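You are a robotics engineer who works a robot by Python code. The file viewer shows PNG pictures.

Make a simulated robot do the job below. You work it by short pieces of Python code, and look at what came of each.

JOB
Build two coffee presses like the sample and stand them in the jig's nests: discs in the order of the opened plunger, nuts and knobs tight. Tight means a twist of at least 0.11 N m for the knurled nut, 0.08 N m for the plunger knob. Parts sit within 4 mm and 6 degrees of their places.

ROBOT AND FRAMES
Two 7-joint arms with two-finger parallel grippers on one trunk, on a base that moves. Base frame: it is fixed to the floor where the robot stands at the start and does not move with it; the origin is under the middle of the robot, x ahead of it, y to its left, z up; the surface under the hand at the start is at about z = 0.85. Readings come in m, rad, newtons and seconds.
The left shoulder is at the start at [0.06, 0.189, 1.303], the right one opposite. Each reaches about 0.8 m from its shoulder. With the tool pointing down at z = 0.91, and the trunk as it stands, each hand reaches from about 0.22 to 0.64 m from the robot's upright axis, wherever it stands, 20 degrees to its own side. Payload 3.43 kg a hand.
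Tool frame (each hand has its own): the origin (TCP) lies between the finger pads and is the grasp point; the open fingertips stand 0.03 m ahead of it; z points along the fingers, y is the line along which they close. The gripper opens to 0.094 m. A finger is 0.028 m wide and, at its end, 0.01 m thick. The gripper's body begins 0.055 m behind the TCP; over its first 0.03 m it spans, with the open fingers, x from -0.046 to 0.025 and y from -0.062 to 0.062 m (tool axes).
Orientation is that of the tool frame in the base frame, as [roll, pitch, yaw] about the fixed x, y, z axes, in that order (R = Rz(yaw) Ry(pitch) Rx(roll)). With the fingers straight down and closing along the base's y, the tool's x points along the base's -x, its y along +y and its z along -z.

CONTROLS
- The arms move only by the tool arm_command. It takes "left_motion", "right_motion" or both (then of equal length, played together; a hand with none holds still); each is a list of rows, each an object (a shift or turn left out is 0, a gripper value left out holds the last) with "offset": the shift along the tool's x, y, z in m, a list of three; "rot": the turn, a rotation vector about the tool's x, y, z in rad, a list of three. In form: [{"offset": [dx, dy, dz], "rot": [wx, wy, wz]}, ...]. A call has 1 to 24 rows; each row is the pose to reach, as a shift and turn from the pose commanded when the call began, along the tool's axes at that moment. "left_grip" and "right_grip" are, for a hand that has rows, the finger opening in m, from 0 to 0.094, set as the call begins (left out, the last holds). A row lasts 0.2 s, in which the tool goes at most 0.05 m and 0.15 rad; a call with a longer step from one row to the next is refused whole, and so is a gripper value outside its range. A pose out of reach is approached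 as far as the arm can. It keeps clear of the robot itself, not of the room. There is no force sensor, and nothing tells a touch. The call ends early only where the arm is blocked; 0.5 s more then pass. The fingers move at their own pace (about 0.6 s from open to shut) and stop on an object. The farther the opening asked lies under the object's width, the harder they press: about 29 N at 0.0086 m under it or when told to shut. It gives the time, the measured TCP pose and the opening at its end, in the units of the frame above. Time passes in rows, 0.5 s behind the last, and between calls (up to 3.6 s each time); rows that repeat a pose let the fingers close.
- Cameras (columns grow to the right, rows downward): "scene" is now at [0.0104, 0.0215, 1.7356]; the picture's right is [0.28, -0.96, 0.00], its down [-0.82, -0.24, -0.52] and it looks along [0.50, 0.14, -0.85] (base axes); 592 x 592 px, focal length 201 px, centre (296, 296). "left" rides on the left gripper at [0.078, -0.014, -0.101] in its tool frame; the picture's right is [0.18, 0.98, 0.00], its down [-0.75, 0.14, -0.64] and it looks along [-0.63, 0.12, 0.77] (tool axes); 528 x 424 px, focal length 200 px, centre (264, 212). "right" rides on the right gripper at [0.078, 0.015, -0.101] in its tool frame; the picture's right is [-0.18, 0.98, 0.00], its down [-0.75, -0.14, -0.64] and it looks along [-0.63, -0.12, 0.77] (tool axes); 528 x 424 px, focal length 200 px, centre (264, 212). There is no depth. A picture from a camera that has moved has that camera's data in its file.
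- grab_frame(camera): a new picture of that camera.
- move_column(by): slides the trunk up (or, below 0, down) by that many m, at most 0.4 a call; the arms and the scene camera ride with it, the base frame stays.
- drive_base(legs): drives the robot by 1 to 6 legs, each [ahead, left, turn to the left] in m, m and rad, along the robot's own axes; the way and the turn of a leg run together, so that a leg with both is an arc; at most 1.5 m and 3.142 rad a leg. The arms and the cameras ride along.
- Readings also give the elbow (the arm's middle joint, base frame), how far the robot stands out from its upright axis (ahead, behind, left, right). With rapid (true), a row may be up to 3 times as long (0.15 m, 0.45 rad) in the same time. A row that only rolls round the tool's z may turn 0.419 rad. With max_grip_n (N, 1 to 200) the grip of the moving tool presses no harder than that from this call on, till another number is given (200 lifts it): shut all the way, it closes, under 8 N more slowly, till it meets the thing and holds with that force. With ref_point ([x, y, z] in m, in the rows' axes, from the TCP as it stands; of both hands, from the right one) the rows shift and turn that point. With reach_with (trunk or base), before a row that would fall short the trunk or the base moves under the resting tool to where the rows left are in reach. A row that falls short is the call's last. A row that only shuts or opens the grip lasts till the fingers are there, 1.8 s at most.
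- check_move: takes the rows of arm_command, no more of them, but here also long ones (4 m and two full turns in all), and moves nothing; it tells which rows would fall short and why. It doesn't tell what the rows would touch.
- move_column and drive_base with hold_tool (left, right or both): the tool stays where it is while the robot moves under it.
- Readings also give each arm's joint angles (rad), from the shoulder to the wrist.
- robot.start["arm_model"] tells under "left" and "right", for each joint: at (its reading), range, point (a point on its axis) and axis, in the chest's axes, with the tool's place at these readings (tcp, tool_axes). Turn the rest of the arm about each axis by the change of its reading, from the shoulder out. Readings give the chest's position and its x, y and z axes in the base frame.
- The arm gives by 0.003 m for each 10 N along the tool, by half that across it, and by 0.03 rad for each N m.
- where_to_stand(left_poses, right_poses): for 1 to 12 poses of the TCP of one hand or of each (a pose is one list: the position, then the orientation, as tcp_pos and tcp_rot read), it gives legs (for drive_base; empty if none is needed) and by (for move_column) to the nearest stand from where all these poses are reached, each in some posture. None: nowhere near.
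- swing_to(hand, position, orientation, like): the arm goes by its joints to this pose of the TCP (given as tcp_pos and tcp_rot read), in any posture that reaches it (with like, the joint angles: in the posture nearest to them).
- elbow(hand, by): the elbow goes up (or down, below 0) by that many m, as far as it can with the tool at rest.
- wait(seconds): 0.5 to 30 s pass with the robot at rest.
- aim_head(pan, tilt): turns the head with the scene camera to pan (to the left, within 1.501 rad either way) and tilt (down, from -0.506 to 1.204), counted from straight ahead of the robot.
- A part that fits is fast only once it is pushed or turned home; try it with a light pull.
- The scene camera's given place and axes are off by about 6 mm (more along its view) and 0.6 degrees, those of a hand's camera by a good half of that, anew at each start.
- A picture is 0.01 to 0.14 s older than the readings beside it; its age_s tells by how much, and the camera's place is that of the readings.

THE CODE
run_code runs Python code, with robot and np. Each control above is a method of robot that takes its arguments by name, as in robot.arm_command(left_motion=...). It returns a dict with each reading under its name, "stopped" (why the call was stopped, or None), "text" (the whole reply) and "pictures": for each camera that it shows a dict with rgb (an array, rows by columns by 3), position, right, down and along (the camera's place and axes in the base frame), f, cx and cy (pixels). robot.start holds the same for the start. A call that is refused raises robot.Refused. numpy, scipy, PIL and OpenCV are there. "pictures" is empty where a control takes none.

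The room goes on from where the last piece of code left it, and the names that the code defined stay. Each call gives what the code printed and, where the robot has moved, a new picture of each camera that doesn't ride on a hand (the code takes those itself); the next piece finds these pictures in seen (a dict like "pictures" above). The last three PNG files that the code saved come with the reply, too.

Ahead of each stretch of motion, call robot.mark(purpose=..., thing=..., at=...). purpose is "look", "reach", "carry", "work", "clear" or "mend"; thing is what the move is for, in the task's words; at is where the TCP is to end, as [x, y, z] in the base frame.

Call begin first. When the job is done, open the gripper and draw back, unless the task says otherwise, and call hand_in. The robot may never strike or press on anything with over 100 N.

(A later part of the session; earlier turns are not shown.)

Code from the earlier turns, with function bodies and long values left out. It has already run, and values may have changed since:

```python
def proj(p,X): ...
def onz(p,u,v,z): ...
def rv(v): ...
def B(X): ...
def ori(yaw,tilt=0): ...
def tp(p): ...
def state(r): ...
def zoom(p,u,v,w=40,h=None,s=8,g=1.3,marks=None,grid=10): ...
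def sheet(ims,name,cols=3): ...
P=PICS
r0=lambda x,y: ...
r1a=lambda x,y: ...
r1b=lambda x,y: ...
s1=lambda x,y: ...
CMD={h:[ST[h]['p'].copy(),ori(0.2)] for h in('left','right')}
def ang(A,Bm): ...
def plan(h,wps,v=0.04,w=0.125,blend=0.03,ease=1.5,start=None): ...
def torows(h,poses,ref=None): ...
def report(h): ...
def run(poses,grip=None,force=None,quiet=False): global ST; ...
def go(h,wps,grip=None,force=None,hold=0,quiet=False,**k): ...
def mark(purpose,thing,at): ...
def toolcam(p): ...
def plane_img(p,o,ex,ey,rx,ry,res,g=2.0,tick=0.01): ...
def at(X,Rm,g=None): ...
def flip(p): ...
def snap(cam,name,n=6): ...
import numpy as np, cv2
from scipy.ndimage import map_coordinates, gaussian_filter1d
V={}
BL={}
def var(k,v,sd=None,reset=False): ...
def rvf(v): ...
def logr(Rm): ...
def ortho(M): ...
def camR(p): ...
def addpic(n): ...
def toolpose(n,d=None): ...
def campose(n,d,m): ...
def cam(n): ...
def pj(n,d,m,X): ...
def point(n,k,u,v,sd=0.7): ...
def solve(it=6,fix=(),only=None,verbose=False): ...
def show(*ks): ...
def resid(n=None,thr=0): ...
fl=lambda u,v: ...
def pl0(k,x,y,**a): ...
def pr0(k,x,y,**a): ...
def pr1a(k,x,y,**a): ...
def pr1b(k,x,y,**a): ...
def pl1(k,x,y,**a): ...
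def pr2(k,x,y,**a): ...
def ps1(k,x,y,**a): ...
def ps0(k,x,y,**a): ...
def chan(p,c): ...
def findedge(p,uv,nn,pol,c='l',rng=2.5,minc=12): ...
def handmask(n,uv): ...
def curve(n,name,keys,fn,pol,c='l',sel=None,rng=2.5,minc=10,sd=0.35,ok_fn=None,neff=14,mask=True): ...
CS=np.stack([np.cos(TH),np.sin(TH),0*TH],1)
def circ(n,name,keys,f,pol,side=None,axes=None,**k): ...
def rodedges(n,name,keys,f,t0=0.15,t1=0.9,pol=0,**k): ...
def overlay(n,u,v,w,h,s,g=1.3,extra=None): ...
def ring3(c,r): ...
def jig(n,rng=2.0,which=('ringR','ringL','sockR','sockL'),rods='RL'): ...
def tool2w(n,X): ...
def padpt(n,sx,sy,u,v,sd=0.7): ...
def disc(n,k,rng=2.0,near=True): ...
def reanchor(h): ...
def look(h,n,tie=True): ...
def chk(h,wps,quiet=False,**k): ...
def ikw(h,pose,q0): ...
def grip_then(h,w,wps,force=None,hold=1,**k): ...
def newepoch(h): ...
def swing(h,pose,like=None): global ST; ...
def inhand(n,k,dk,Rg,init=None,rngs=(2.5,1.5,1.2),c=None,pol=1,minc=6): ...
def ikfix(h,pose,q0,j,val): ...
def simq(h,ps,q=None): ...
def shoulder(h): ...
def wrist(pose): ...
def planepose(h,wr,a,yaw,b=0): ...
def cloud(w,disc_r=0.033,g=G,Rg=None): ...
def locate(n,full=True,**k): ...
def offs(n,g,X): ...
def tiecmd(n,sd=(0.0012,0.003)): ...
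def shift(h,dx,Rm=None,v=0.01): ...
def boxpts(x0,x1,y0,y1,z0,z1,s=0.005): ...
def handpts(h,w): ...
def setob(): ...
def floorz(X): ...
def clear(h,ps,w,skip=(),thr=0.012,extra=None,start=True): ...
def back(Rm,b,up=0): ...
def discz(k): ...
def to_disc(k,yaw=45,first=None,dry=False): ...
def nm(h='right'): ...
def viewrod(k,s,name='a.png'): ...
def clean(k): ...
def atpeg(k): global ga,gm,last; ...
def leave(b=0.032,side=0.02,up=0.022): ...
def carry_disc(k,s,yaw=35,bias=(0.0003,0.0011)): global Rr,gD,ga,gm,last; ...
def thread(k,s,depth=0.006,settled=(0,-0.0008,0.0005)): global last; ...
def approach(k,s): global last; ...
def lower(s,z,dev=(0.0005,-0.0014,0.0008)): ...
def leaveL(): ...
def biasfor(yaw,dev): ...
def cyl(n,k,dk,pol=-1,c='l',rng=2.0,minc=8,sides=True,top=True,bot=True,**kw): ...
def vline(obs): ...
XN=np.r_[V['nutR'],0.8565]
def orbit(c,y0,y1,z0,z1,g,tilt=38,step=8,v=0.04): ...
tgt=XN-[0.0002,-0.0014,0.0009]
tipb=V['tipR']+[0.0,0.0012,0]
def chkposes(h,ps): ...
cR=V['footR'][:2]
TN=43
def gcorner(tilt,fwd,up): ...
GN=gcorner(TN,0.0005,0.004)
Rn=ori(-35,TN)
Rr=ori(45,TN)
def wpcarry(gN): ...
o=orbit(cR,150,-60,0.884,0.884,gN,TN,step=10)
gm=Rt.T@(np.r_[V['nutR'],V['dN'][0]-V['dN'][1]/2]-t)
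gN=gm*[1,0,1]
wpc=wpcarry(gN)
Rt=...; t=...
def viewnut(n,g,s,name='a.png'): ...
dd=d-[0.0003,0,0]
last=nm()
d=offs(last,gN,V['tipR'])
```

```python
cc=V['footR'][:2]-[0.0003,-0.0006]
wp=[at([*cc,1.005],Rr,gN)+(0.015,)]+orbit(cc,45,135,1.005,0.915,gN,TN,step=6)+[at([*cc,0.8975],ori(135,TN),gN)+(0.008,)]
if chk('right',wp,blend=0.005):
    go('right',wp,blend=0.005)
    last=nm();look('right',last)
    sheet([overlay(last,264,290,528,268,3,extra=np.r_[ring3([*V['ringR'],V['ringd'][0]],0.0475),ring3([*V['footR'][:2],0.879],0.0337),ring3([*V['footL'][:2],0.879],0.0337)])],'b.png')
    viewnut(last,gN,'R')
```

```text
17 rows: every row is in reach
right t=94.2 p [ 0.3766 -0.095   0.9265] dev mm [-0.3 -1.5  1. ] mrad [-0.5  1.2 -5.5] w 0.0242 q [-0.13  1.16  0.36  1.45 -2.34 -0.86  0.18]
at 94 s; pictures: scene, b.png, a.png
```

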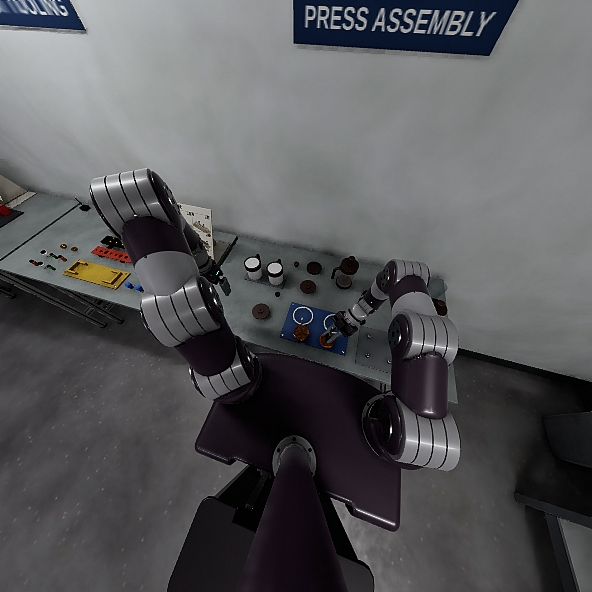

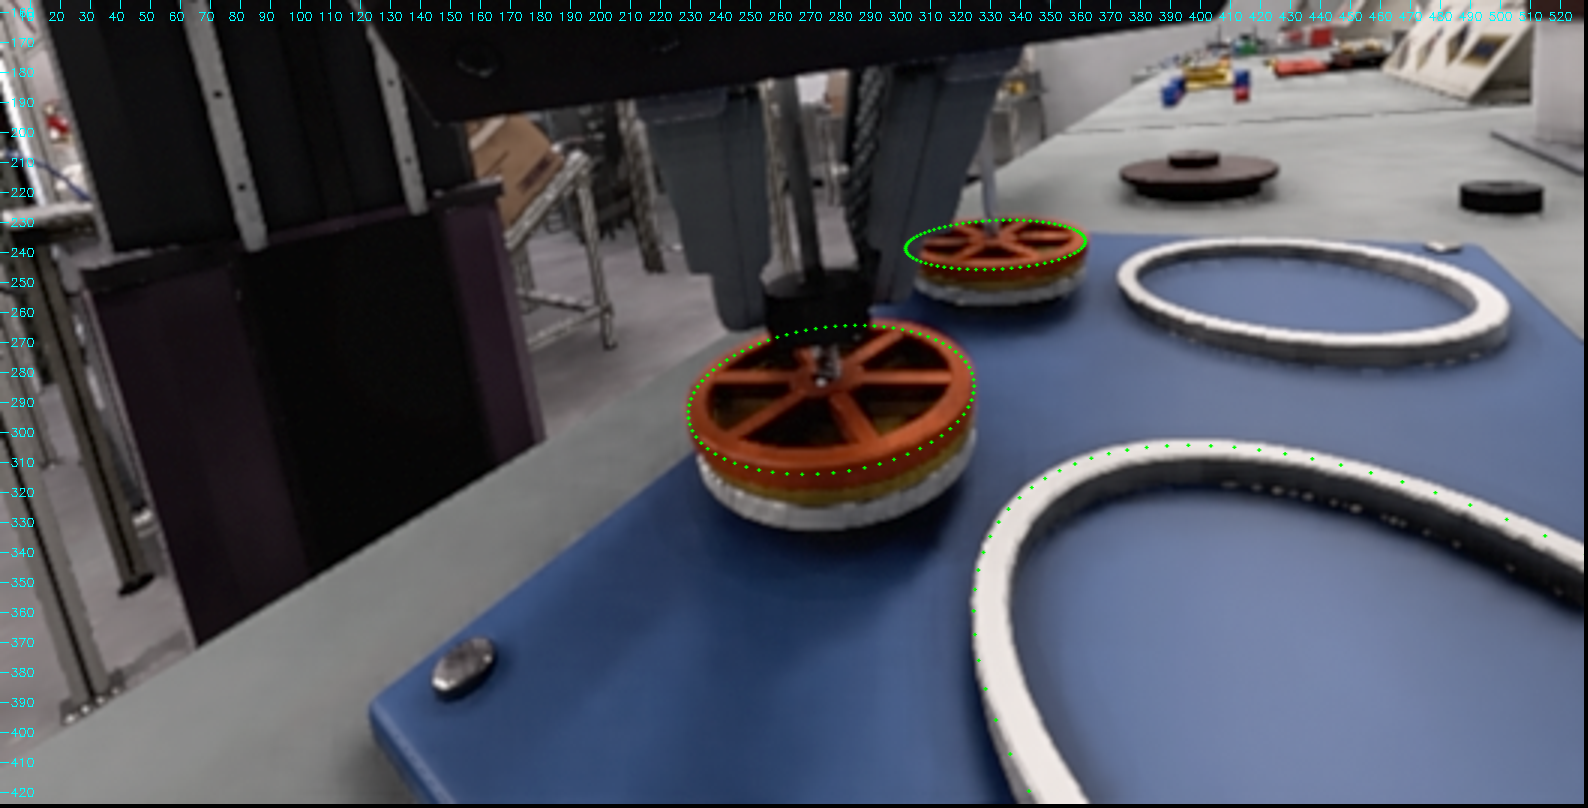

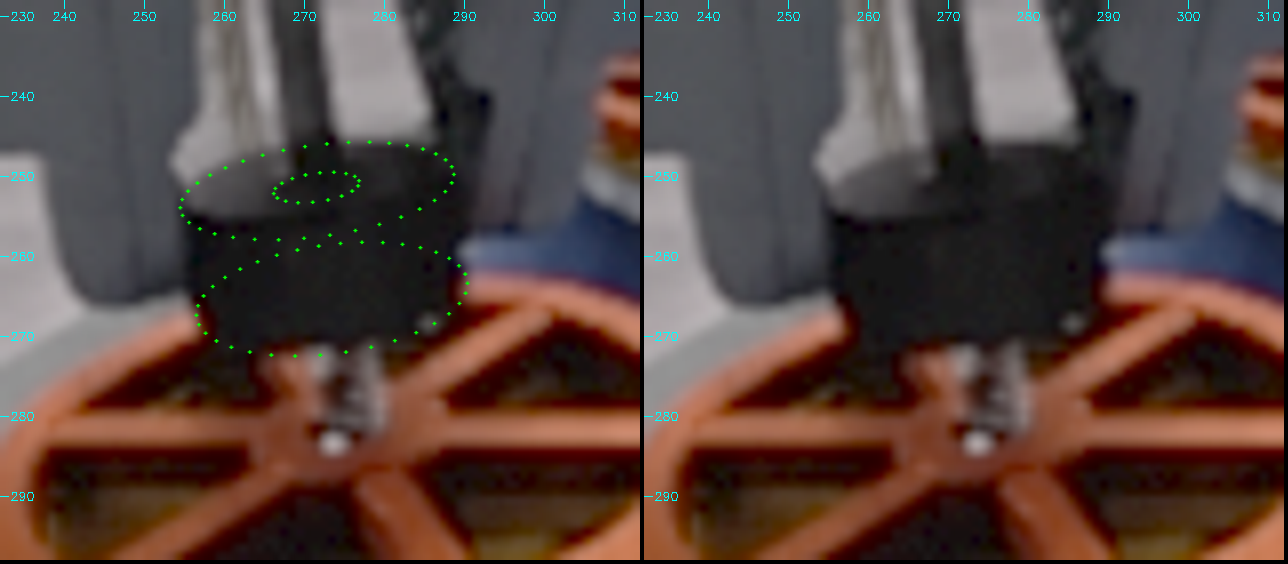

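```python
var('stR',V['footR'][:2]);var('stL',V['footL'][:2]);var('dS',[0.880,0.0337],[0.003,0.0003])
def stack(n,s,rng=2): circ(n,'st'+s,['st'+s,'dS'],lambda c,d:([c[0],c[1],d[0]],d[1]),1,'far',c='rg',rng=rng,minc=6)
def loc2(n,which=('ringL','ringR'),rods='',st='RL',free=()):
    for rng in(3,2,1.5):
        jig(n,rng,which=which,rods=rods)
        for s in st: stack(n,s,rng)
        solve(4,only=['d_'+n]+list(free))
point(last,'sFR',463/3,156+664/3,sd=1.0)
loc2(last,free=('stR','stL','dS'));show('stR','stL','dS','d_'+last);resid(last,1)
d=offs(last,gN,np.r_[V['footR'][:2],V['dS'][0]])
# nut tilt from its top face: far edge, near edge, bottom edge at the middle
def nutpose(n,g,far,near,bot,u=272):
    t,Rt=toolpose(n);c=cam(n);c0=t+Rt@g;f=Rt[:,2]*[1,1,0];f/=np.linalg.norm(f)
    from scipy.optimize import least_squares
    def res(x):
        A=rv(Rt[:,1]*x[1]);o=[]
        for fw,up in((0.012,0.005),(-0.012,0.005),(-0.012,-0.005)): o.append(proj(c,c0+[0,0,x[0]]+A@(f*fw+[0,0,up]))[1])
        return np.array(o)-[far,near,bot]
    s=least_squares(res,[0,0]);return s.x[0]*1e3,np.degrees(s.x[1]),s.fun
print(nutpose(last,gN,246,254.8,270.8))
print(nutpose('R32',gN,245.7,256.5,271.8) if 'R32' in P else '',last)
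print('column',onz(cam(last),250/3,156+245/3,0.86),vline([(last,260/3,156+245/3),('S2',250,500)])[0])
sheet([overlay(last,264,290,528,268,3)],'b.png')
```

```text
stR [369.5 -86.5] +- [0.8 1.1]
stL [368.6  33.3] +- [0.9 2.3]
dS [879.5  33.7] +- [0.7 0.3]
d_R35 [-0.4 -0.  -0.9  0.6  0.6 -0.2] +- [0.1 0.2 0.2 0.8 1.  0.8]
('R35', 'ringRi', 'e') 37 rms 1.49 
part-target mm [-0.29 -0.33 18.19]  true-cmd mm [ 0.01 -0.93  0.2 ] mrad [-0.5  1.4 -4.6]
(np.float64(0.7273958558685393), np.float64(1.8600956290212833), array([ 0.1057,  0.5463, -0.6477]))
(np.float64(0.4220006368352949), np.float64(-1.4108386307310525), array([ 0.0883,  0.3659, -0.4507])) R35
column [-0.4336 -0.0484  0.86  ] [ 0.8318 -0.2625]
at 94 s; pictures: b.png
```

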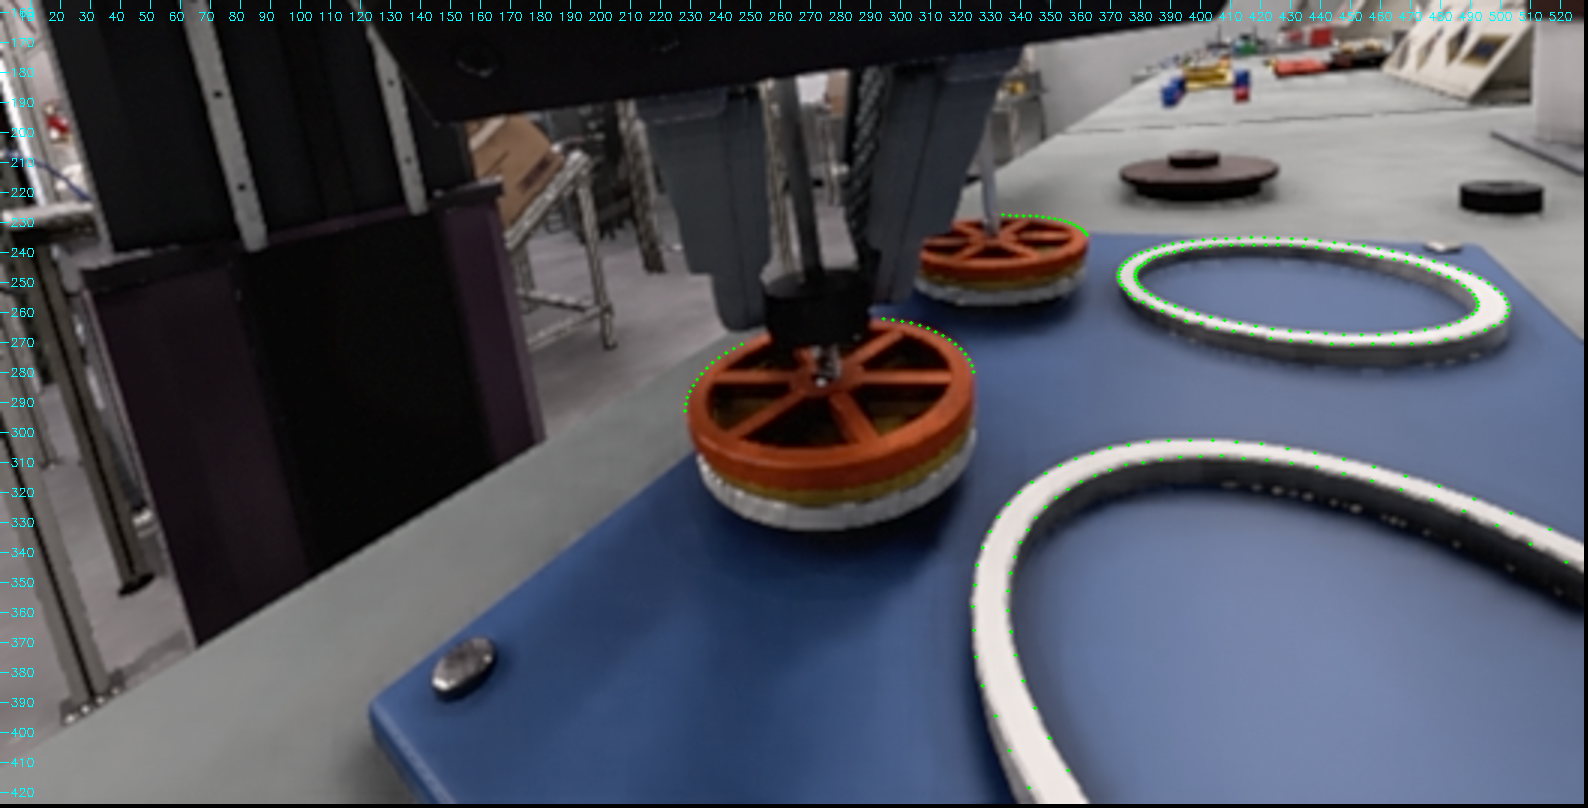

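```python
TN=45.5
mark('work','knurled nut',at([*cc,0.885],ori(-35,TN),gN)[0])
cc=V['footR'][:2]-[0.0001,-0.0008]
go('right',[at([*cc,0.8915],ori(135,TN),gN)+(0.003,)],ease=0.5)
def nutlook(h='right',s='R',which=('ringL','ringR'),st='RL',name='a.png'):
    global last
    last=nm(h);look(h,last);loc2(last,which=which,st=st)
    d=offs(last,gN,np.r_[V['foot'+s][:2],V['dS'][0]+0.005]);viewnut(last,gN,s,name);return d
nutlook()
```

```text
right t=95.2 p [ 0.3784 -0.0961  0.9191] dev mm [ 0.5 -1.9  0. ] mrad [-1.8 -1.2 -3.2] w 0.0242 q [-0.12  1.21  0.34  1.4  -2.35 -0.91  0.18]
part-target mm [-0.01 -0.18  7.75]  true-cmd mm [ 0.09 -0.98  0.76] mrad [-2.8 -1.6 -3. ]
at 95 s; pictures: scene, a.png
```

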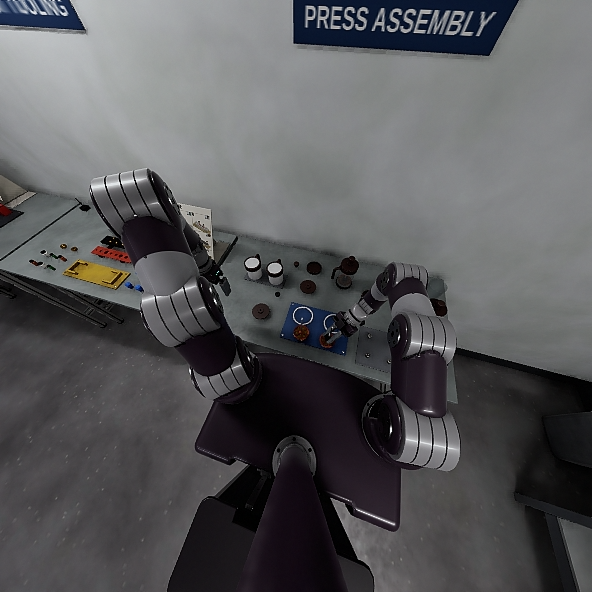

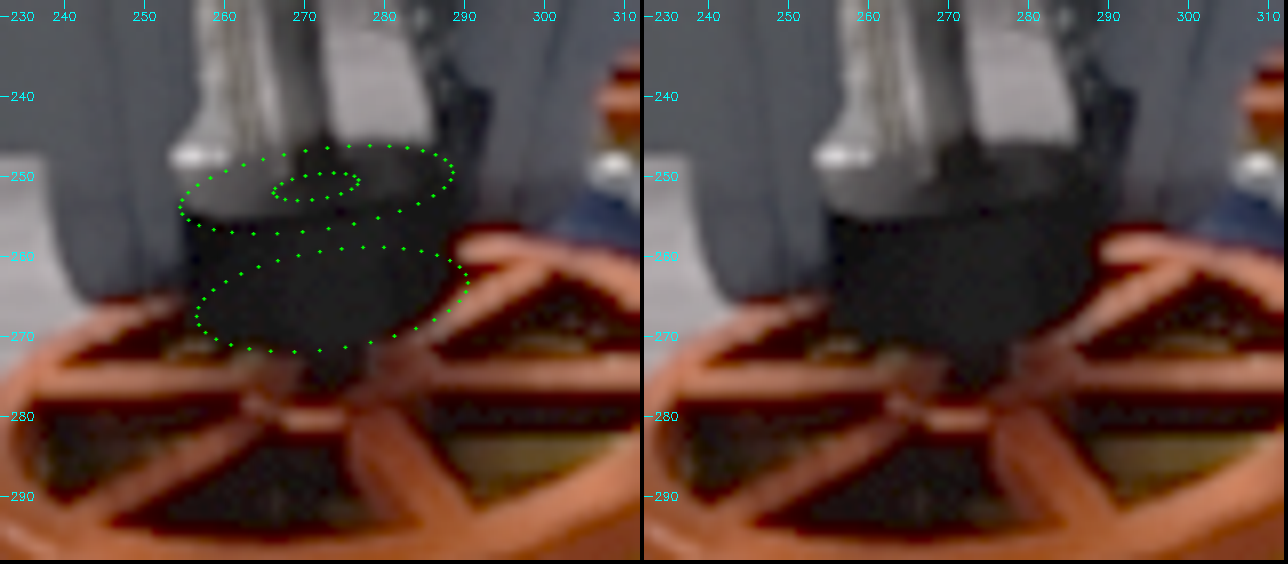

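```python
go('right',[at([*cc,0.8875],ori(135,TN),gN)+(0.003,)],ease=0.5)
nutlook()
```

```text
right t=95.9 p [ 0.3786 -0.0977  0.9185] dev mm [ 0.7 -3.5  3.4] mrad [-1.1 -0.5 -2.2] w 0.0242 q [-0.12  1.22  0.34  1.4  -2.35 -0.92  0.18]
part-target mm [ 0.43 -0.35  5.42]  true-cmd mm [ 0.53 -1.15  2.43] mrad [-2.7  0.2 -2.6]
at 96 s; pictures: scene, a.png
```

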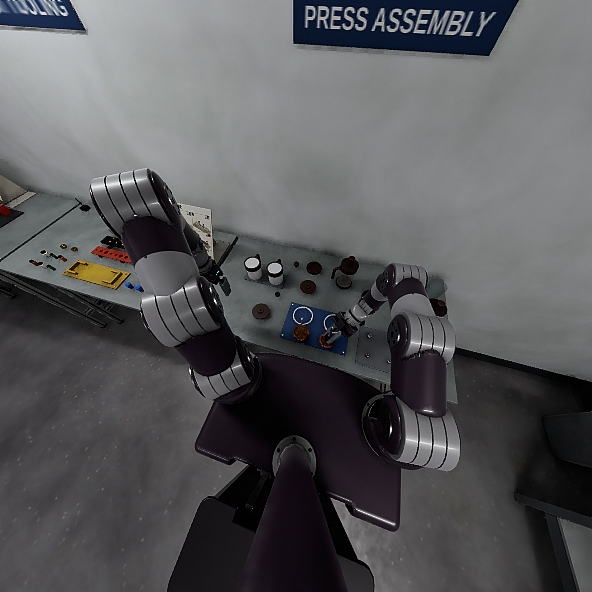

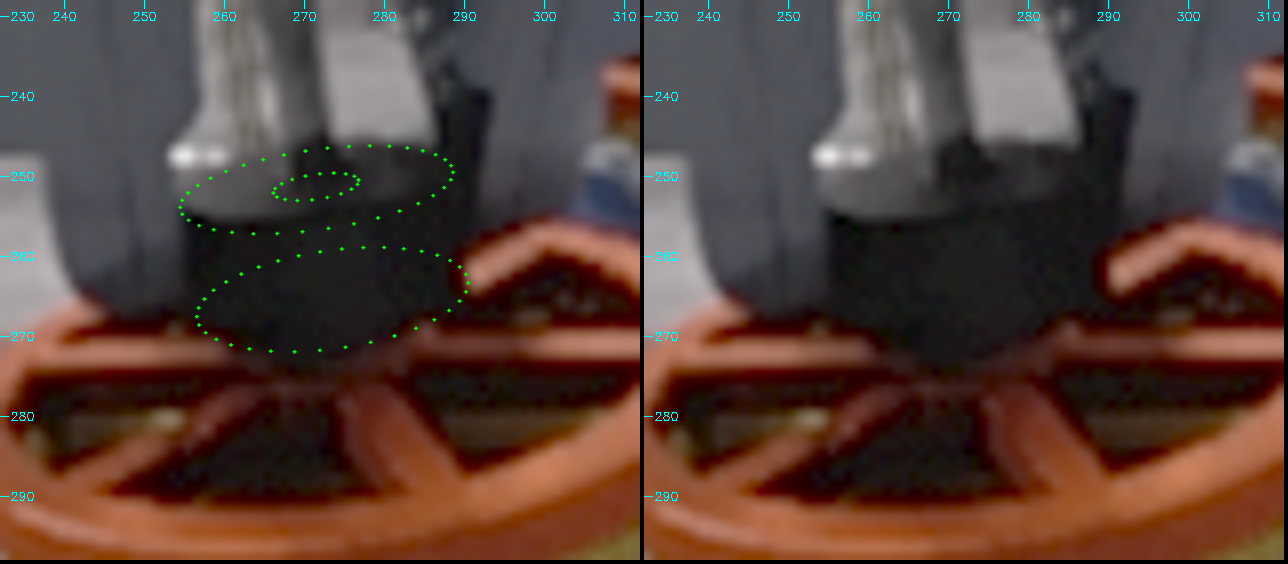

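```python
def arc(c,y0,y1,z0,z1,g,tilt,w=0.142):
    n=int(np.ceil(abs(np.radians(y1-y0))/w+0.8));k=np.arange(n)+0.5;sp=np.minimum(1,np.minimum(k,n-k)/0.9);s=np.cumsum(sp)/sp.sum()
    return [at([c[0],c[1],z0+(z1-z0)*t],ori(y0+(y1-y0)*t,tilt),g) for t in s]
ps=arc(cc,135,-35,0.8875,0.8868,gN,TN);print(len(ps),chkposes('right',ps))
clear('right',ps,0.025,thr=0.015,skip=('stackR',))
if 'every row' in chkposes('right',ps):
    run({'right':ps})
    nutlook()
    sheet([overlay(last,264,290,528,268,3)],'b.png')
```

```text
22 every row is in reach
clear: {'finger-rodR': (np.float64(9.0), 10), 'body-rodR': (np.float64(14.6), 1)}
right t=101.2 p [ 0.3594 -0.0813  0.9169] dev mm [-1.7 -1.2  2.5] mrad [ 1.6  0.3 -1.6] w 0.0242 q [-1.03  1.22  0.27  1.86  1.44 -0.8   0.28]
part-target mm [-1.83  1.08  4.63]  true-cmd mm [-1.73  0.28  2.34] mrad [-2.6 -3.1 -3.5]
at 101 s; pictures: scene, a.png, b.png
```

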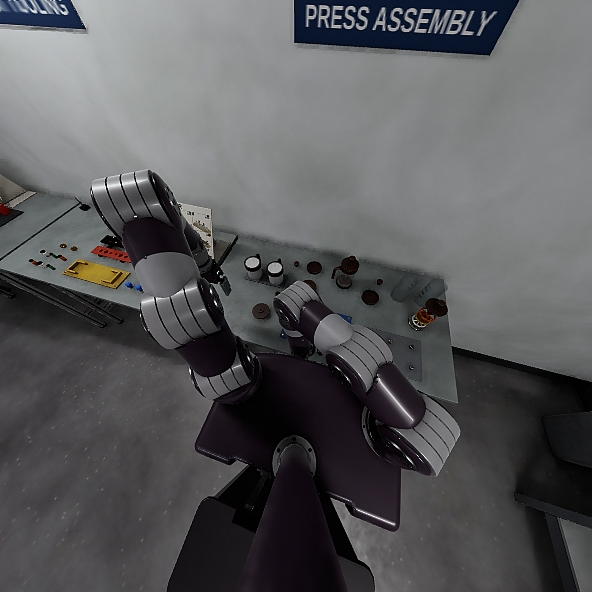

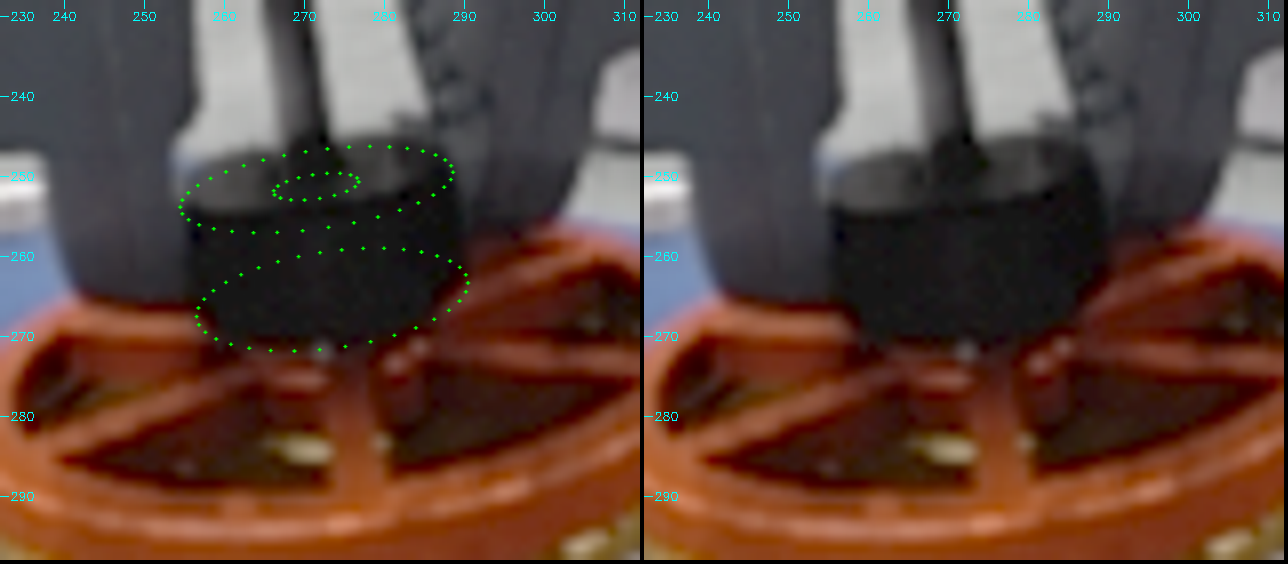

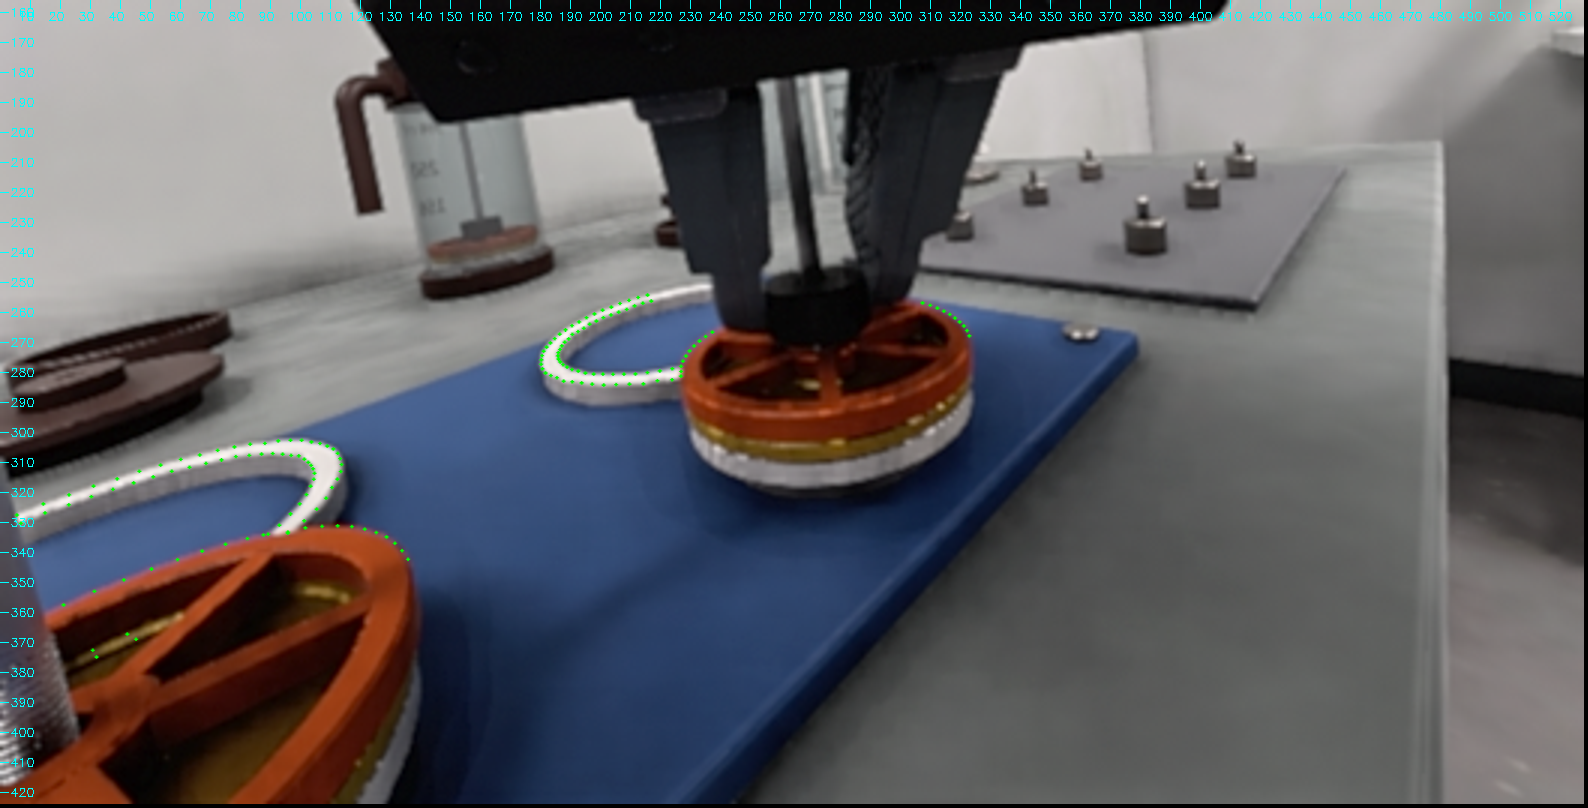

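```python
def prof(n,u0,u1,v0,v1,slope=-0.12):
    vs=np.arange(v0,v1,0.25);o=0
    for u in np.arange(u0,u1+0.1,1): o=o+map_coordinates(chan(P[n],'l'),[vs+slope*(u-272)-0.5,np.full_like(vs,u)-0.5],order=3)
    return vs,o/len(np.arange(u0,u1+0.1,1))
def nutedges(n):
    out=[]
    for (u0,u1) in((261,265),(277,281)):
        vs,I=prof(n,u0,u1,240,262);g=np.gradient(gaussian_filter1d(I,1.5));m=vs<250.5
        out+= [vs[m][np.abs(g[m]).argmax()],vs[~m][(-g[~m]).argmax()]]
    return np.array(out)
for n in('R33','R34','R35','R36','R37','R38'):
    t,Rt=toolpose(n);print(n,nutedges(n),'hand z',(t+Rt@gN)[2])
sheet([zoom(P[last],20,385,40,76,12,1.5),zoom(P['R18'],512,305,32,50,14,1.0)],'a.png')
c=cam(last);print(proj(c,[[*V['footL'][:2],z] for z in(0.88,0.885,0.89)]))
```

```text
R33 [246.   255.   246.   255.25] hand z 1.0398208802168991
R34 [246.   254.   246.   254.25] hand z 1.0237317574479505
R35 [246.   253.75 246.   253.5 ] hand z 0.8976981351897151
R36 [246.5 254.  246.  253.5] hand z 0.8922603419252403
R37 [246.5  254.   246.   253.75] hand z 0.8899304391101057
R38 [245.25 253.   245.25 253.  ] hand z 0.8891394474435861
[[ 14.3842 402.5876]
 [ 10.5021 388.3093]
 [  6.5681 373.8403]]
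at 101 s; pictures: a.png
```

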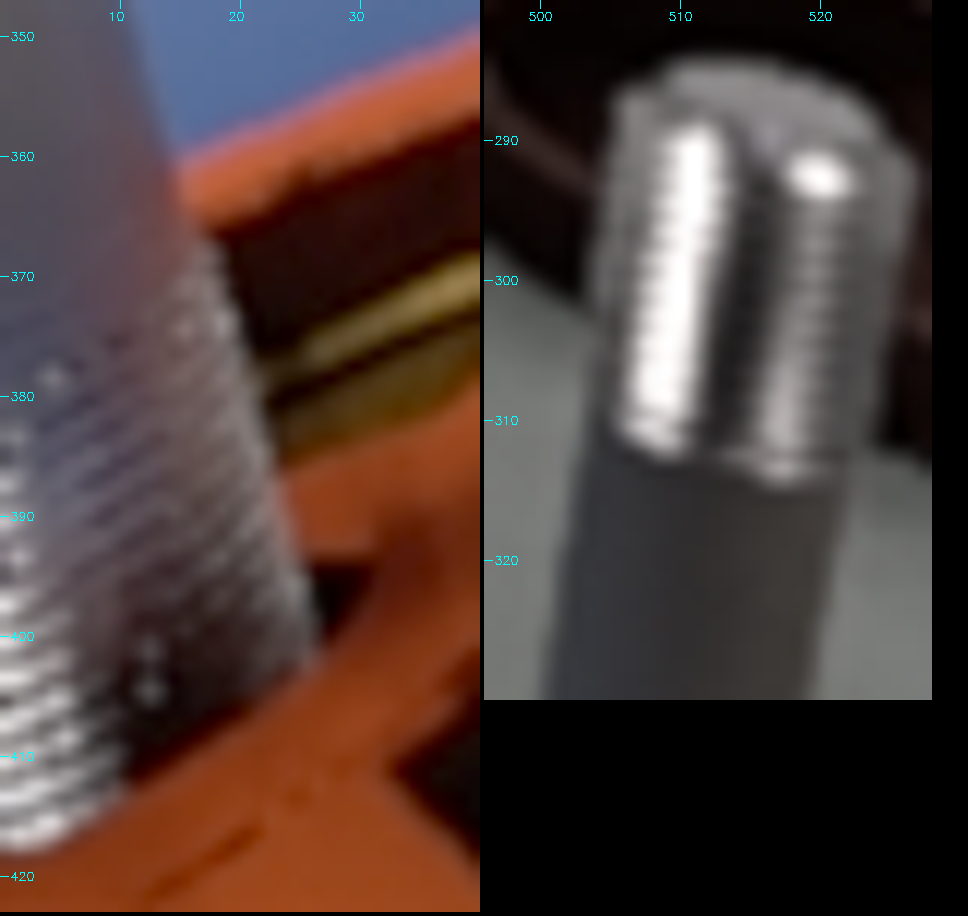

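```python
TN=45;gOld=gN.copy();gN=gcorner(TN,0.0,0.0035);print(gN,gOld)
ps=arc(cc,-35,135,0.8895,0.889,gN,TN)
print(len(ps),chkposes('right',ps))
run({'right':[tuple(CMD['right'])]+ps},{'right':0.036})
nutlook();print(nutedges(last))
sheet([zoom(P['R37'],276,280,110,90,6,1.8),zoom(P[last],276,280,110,90,6,1.8)],'b.png')
```

```text
[0.0115 0.     0.0275] [0.012  0.     0.0271]
22 every row is in reach
right t=106.5 p [ 0.3793 -0.0937  0.917 ] dev mm [1.1 0.7 0.4] mrad [-2.1 -2.7 -4. ] w 0.0358 q [-0.12  1.34  0.08  1.57 -2.33 -0.88  0.15]
part-target mm [1.   0.38 4.71]  true-cmd mm [ 1.1  -0.42  0.22] mrad [-1.9 -1.6 -2.1]
[245.75 254.   246.   253.75]
at 106 s; pictures: scene, a.png, b.png
```

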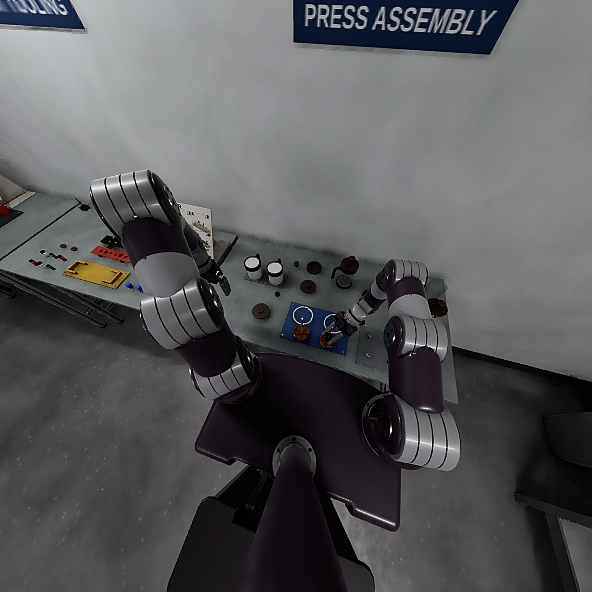

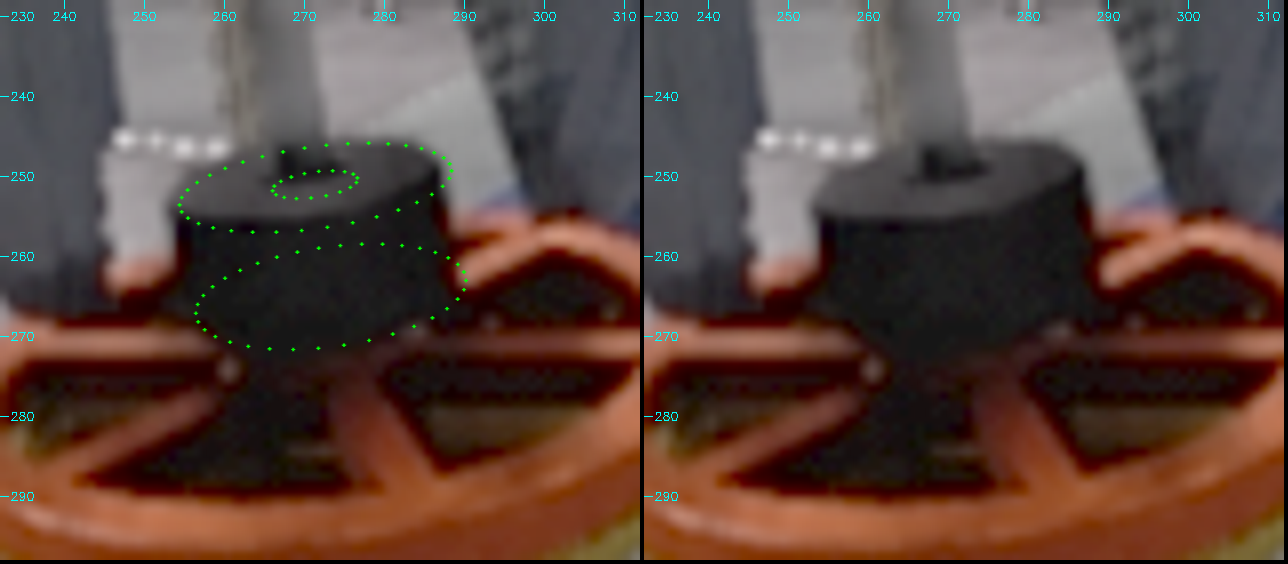

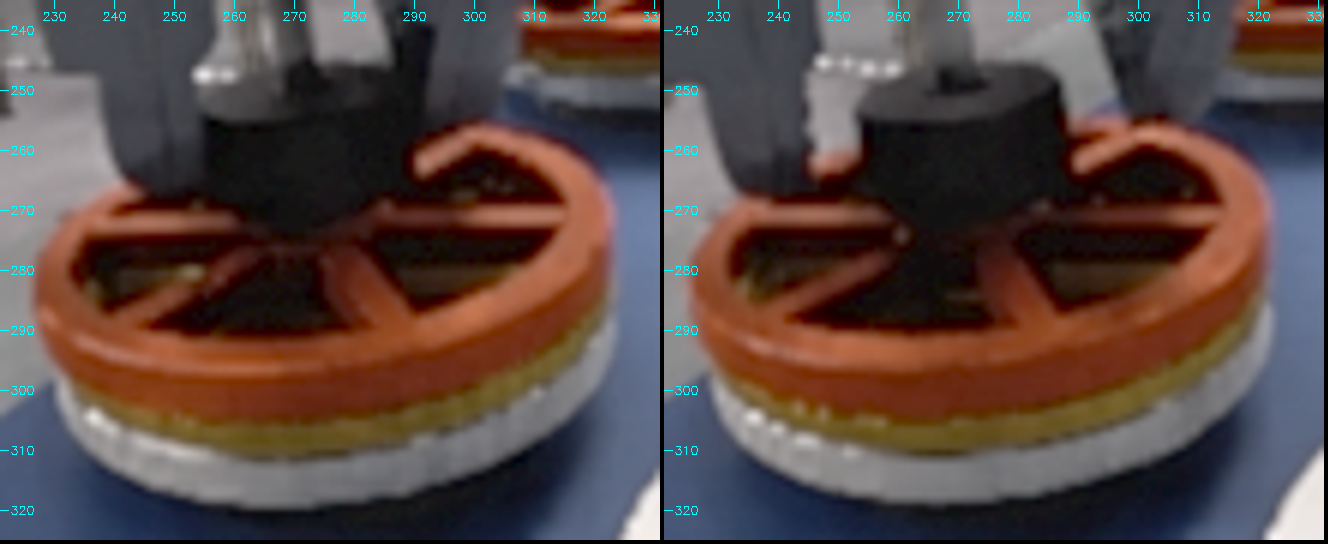

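```python
def nutfit(n,s,z0,show_=True):
    """nut top height over the orange disc's top, both fitted in this one picture"""
    k='nf_'+n;clean(k);var(k,[*V['foot'+s][:2],V['dS'][0],z0,0,0],[0.0015,0.0015,0.002,0.003,0.0005,0.0005])
    n2=n+'n';P[n2]=dict(P[n]);var('d_'+n2,V['d_'+n].copy(),1e-7,reset=True)
    t,Rt=toolpose(n);lat=np.abs(CS@Rt[:,1])
    for rng in(2.5,1.5,1.2):
        circ(n2,'nt',[k],lambda x:([x[0],x[1],x[3]],0.0121),-1,'far',rng=rng,minc=5,mask=False,sel=(lat>0.35)&(lat<0.85))
        circ(n2,'nn',[k],lambda x:([x[0],x[1],x[3]],0.0121),1,'near',rng=rng,minc=3,mask=False,sel=lat<0.85)
        circ(n2,'of',[k],lambda x:([x[0]+x[4],x[1]+x[5],x[2]],0.0340),1,'far',c='rg',rng=rng,minc=6,sel=lat>0.5)
        circ(n2,'wb',[k],lambda x:([x[0]+x[4],x[1]+x[5],x[2]-0.0140],0.0324),1,'near',rng=rng,minc=6)
        circ(n2,'ob',[k],lambda x:([x[0]+x[4],x[1]+x[5],x[2]-0.0057],0.0337),1,'near',c='rg',rng=rng,minc=5)
        solve(4,only=[k])
    x=V[k].copy()
    for b in list(BL):
        if b[0]==n2: BL.pop(b)
    print(n,'nut top %.2f  disc top %.2f  gap %.2f mm'%(x[3]*1e3,x[2]*1e3,(x[3]-x[2]-0.010)*1e3),'xy-rod',np.round((x[:2]-V['foot'+s][:2])*1e3,1));return x
for n in('R37','R38','R39'): x=nutfit(n,'R',0.895)
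sheet([overlay('R39n',276,280,110,90,6,1.8)],'a.png')
YA,YB=140,-40
def stroke(h,c,ya,yb,z,dz,press=0.0012,w=0.015,force=None):
    ps=arc(c,ya,yb,z-press,z-press-dz,gN,TN)
    run({h:[tuple(CMD[h])]+ps},{h:w},force)
def ret(h,c,yb,ya,z0,z1):
    run({h:[tuple(CMD[h])]+arc(c,yb,ya,z0,z1,gN,TN)},{h:0.036})
print(chkposes('right',arc(cc,135,YB,0.888,0.888,gN,TN)[::2]+arc(cc,YB,YA,0.888,0.888,gN,TN)[1::2]+[at([*cc,0.888],ori(YA,TN),gN)]))
```

```text
R37 nut top 895.95  disc top 879.19  gap 6.76 mm xy-rod [-1.   1.1]
R38 nut top 895.79  disc top 878.82  gap 6.97 mm xy-rod [-0.1  0.1]
R39 nut top 895.51  disc top 879.28  gap 6.23 mm xy-rod [-0.8  0.2]
every row is in reach
at 106 s; pictures: scene, a.png
```

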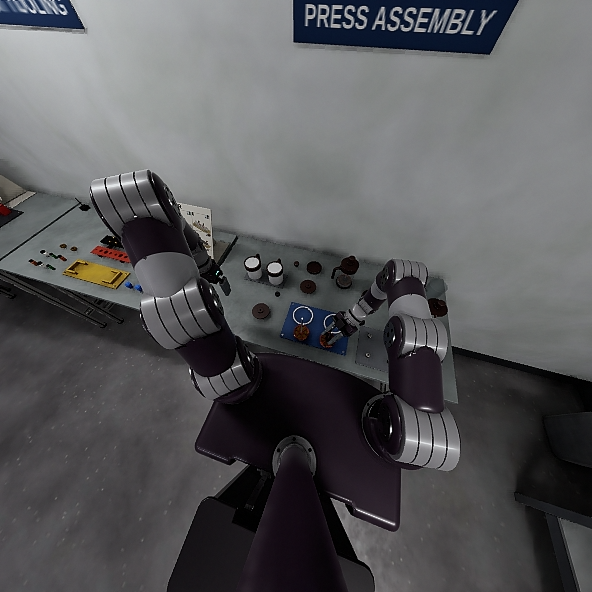

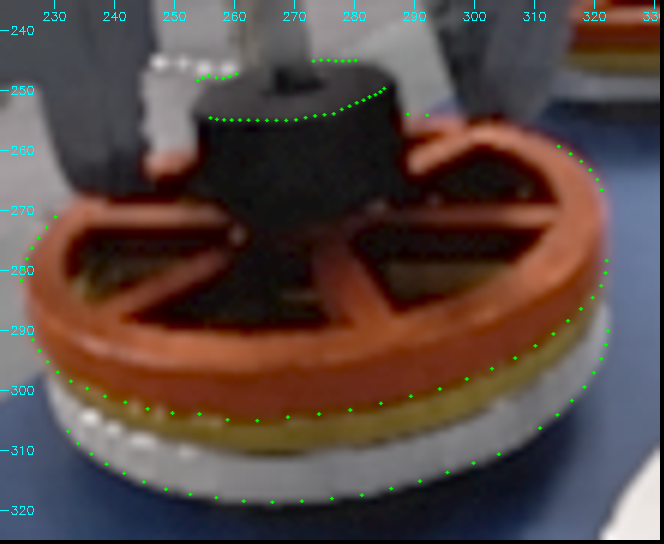

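```python
stroke('right',cc,135,YB,0.889,0.0006)
n=nm();look('right',n);loc2(n);offs(n,gN,np.r_[V['footR'][:2],V['dS'][0]+0.005]);nutfit(n,'R',0.895)
ret('right',cc,YB,YA,0.889,0.889)
nutlook();x=nutfit(last,'R',0.895)
sheet([overlay(n+'n',276,280,110,90,6,1.8),overlay(last+'n',276,280,110,90,6,1.8)],'a.png')
```

```text
right t=112.1 p [ 0.3611 -0.081   0.9172] dev mm [-0.4 -1.8  2.4] mrad [-3.1 -0.8 -4.3] w 0.0237 q [-1.02  1.21  0.26  1.81  1.58 -0.78  0.21]
part-target mm [-1.74  0.42  4.29]  true-cmd mm [-1.64 -0.38  1.6 ] mrad [-5.9 -5.8 -7.3]
R40 nut top 895.41  disc top 879.09  gap 6.32 mm xy-rod [-1.3  0.1]
right t=117.5 p [ 0.3798 -0.0974  0.9172] dev mm [ 1.  -3.7  0.6] mrad [-6.7 -4.   2.7] w 0.0358 q [-0.14  1.36  0.04  1.55 -2.42 -0.91  0.18]
part-target mm [ 1.24 -1.13  5.53]  true-cmd mm [ 1.34 -1.93  1.04] mrad [-5.8 -4.3  1.9]
R41 nut top 894.93  disc top 879.11  gap 5.82 mm xy-rod [-1.2  0.8]
at 118 s; pictures: scene, a.png
```

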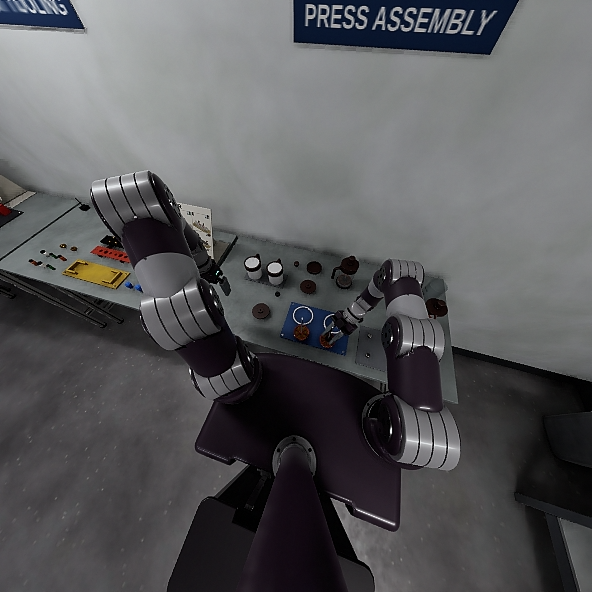

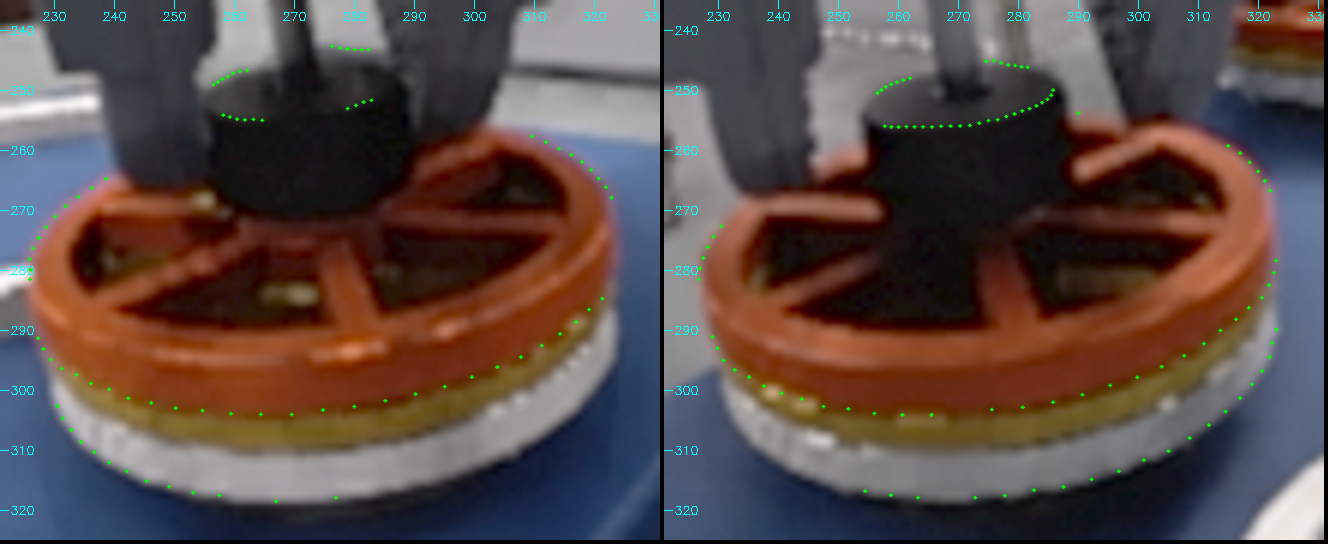

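```python
def recenter(h,names):
    ds=[];rs=[]
    for n in names:
        t,Rt=toolpose(n);c=P[n]['cmd'][h];ds.append(t-c[0]);rs.append(logr(Rt@c[1].T))
    return np.mean(ds,0),np.mean(rs,0)
def apply_anchor(h,dp,dr):
    CMD[h]=[CMD[h][0]+dp,rvf(dr)@CMD[h][1]];newepoch(h)
dp,dr=recenter('right',['R38','R39','R40','R41']);print(dp,dr)
apply_anchor('right',dp*[1,1,0]+[0,0,0.0006],dr)
cc=V['footR'][:2].copy()
zc=0.8897;hist=[5.82]
def cycle(h,s,ya,yb,w=0.0165,force=None,dz=0.00045):
    global zc
    stroke(h,cc,ya,yb,zc,dz,press=0.0004,w=w,force=force);zc-=dz
    ret(h,cc,yb,ya,zc,zc)
    d=nutlook(h,s);x=nutfit(last,s,zc+0.005);gap=x[3]-x[2]-0.010;hist.append(round(gap*1e3,2));return x
for i in range(4):
    x=cycle('right','R',YA,YB)
print(hist,zc)
sheet([overlay(last+'n',276,280,110,90,6,1.8)],'a.png')
```

```text
[-0.0003 -0.0005  0.0013] [-0.0041 -0.0037 -0.0028]
right t=122.9 p [ 0.3606 -0.0814  0.918 ] dev mm [-1.  -1.5  1.5] mrad [6.3 5.7 2.7] w 0.0238 q [-1.01  1.21  0.26  1.83  1.55 -0.77  0.23]
right t=128.1 p [ 0.38   -0.0967  0.9166] dev mm [ 1.1 -2.2 -0.3] mrad [-1.5  3.3  3.4] w 0.0357 q [-0.14  1.37  0.04  1.55 -2.42 -0.92  0.18]
part-target mm [ 0.23 -1.37  5.2 ]  true-cmd mm [ 0.23 -1.37  0.46] mrad [-1.3  2.5  4.8]
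R42 nut top 894.64  disc top 879.59  gap 5.04 mm xy-rod [-0.5  0.5]
right t=133.5 p [ 0.36   -0.0804  0.9167] dev mm [-1.6 -0.5  0.7] mrad [3.1 3.1 5. ] w 0.0236 q [-1.02  1.22  0.24  1.83  1.56 -0.77  0.22]
right t=138.9 p [ 0.3808 -0.0957  0.9162] dev mm [ 1.9 -1.2 -0.2] mrad [4.7 7.3 5.3] w 0.0358 q [-0.14  1.38  0.03  1.54 -2.42 -0.93  0.18]
part-target mm [ 0.42 -0.92  4.83]  true-cmd mm [ 0.42 -0.92  0.53] mrad [2.8 5.7 4.7]
R43 nut top 894.02  disc top 879.42  gap 4.59 mm xy-rod [-0.6  0.5]
right t=144.3 p [ 0.3611 -0.0811  0.9166] dev mm [-0.4 -1.1  1. ] mrad [0.6 0.  2. ] w 0.0236 q [-1.02  1.23  0.24  1.84  1.56 -0.77  0.23]
right t=149.4 p [ 0.379  -0.0959  0.9165] dev mm [ 0.1 -1.4  0.5] mrad [-0.4  2.4  4. ] w 0.036 q [-0.14  1.39  0.02  1.55 -2.42 -0.92  0.17]
part-target mm [ 0.3  -1.35  4.45]  true-cmd mm [ 0.3  -1.35  0.6 ] mrad [-0.1  2.5  0.1]
R44 nut top 893.70  disc top 879.52  gap 4.18 mm xy-rod [-0.4  0.2]
right t=155.1 p [ 0.3611 -0.0794  0.9159] dev mm [-0.5  0.6  0.8] mrad [ 0.6  0.  -5. ] w 0.0238 q [-1.02  1.25  0.21  1.84  1.56 -0.77  0.22]
right t=160.5 p [ 0.3802 -0.0963  0.9153] dev mm [ 1.3 -1.8 -0.2] mrad [2.6 2.5 2.7] w 0.0359 q [-0.14  1.4   0.    1.55 -2.42 -0.92  0.18]
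part-target mm [ 1.39 -1.35  4.13]  true-cmd mm [ 1.39 -1.35  0.74] mrad [1.  2.8 5.4]
R45 nut top 893.14  disc top 879.35  gap 3.79 mm xy-rod [-0.6  0.3]
[5.82, np.float64(5.04), np.float64(4.59), np.float64(4.18), np.float64(3.79)] 0.8879000000000002
at 160 s; pictures: scene, a.png
```

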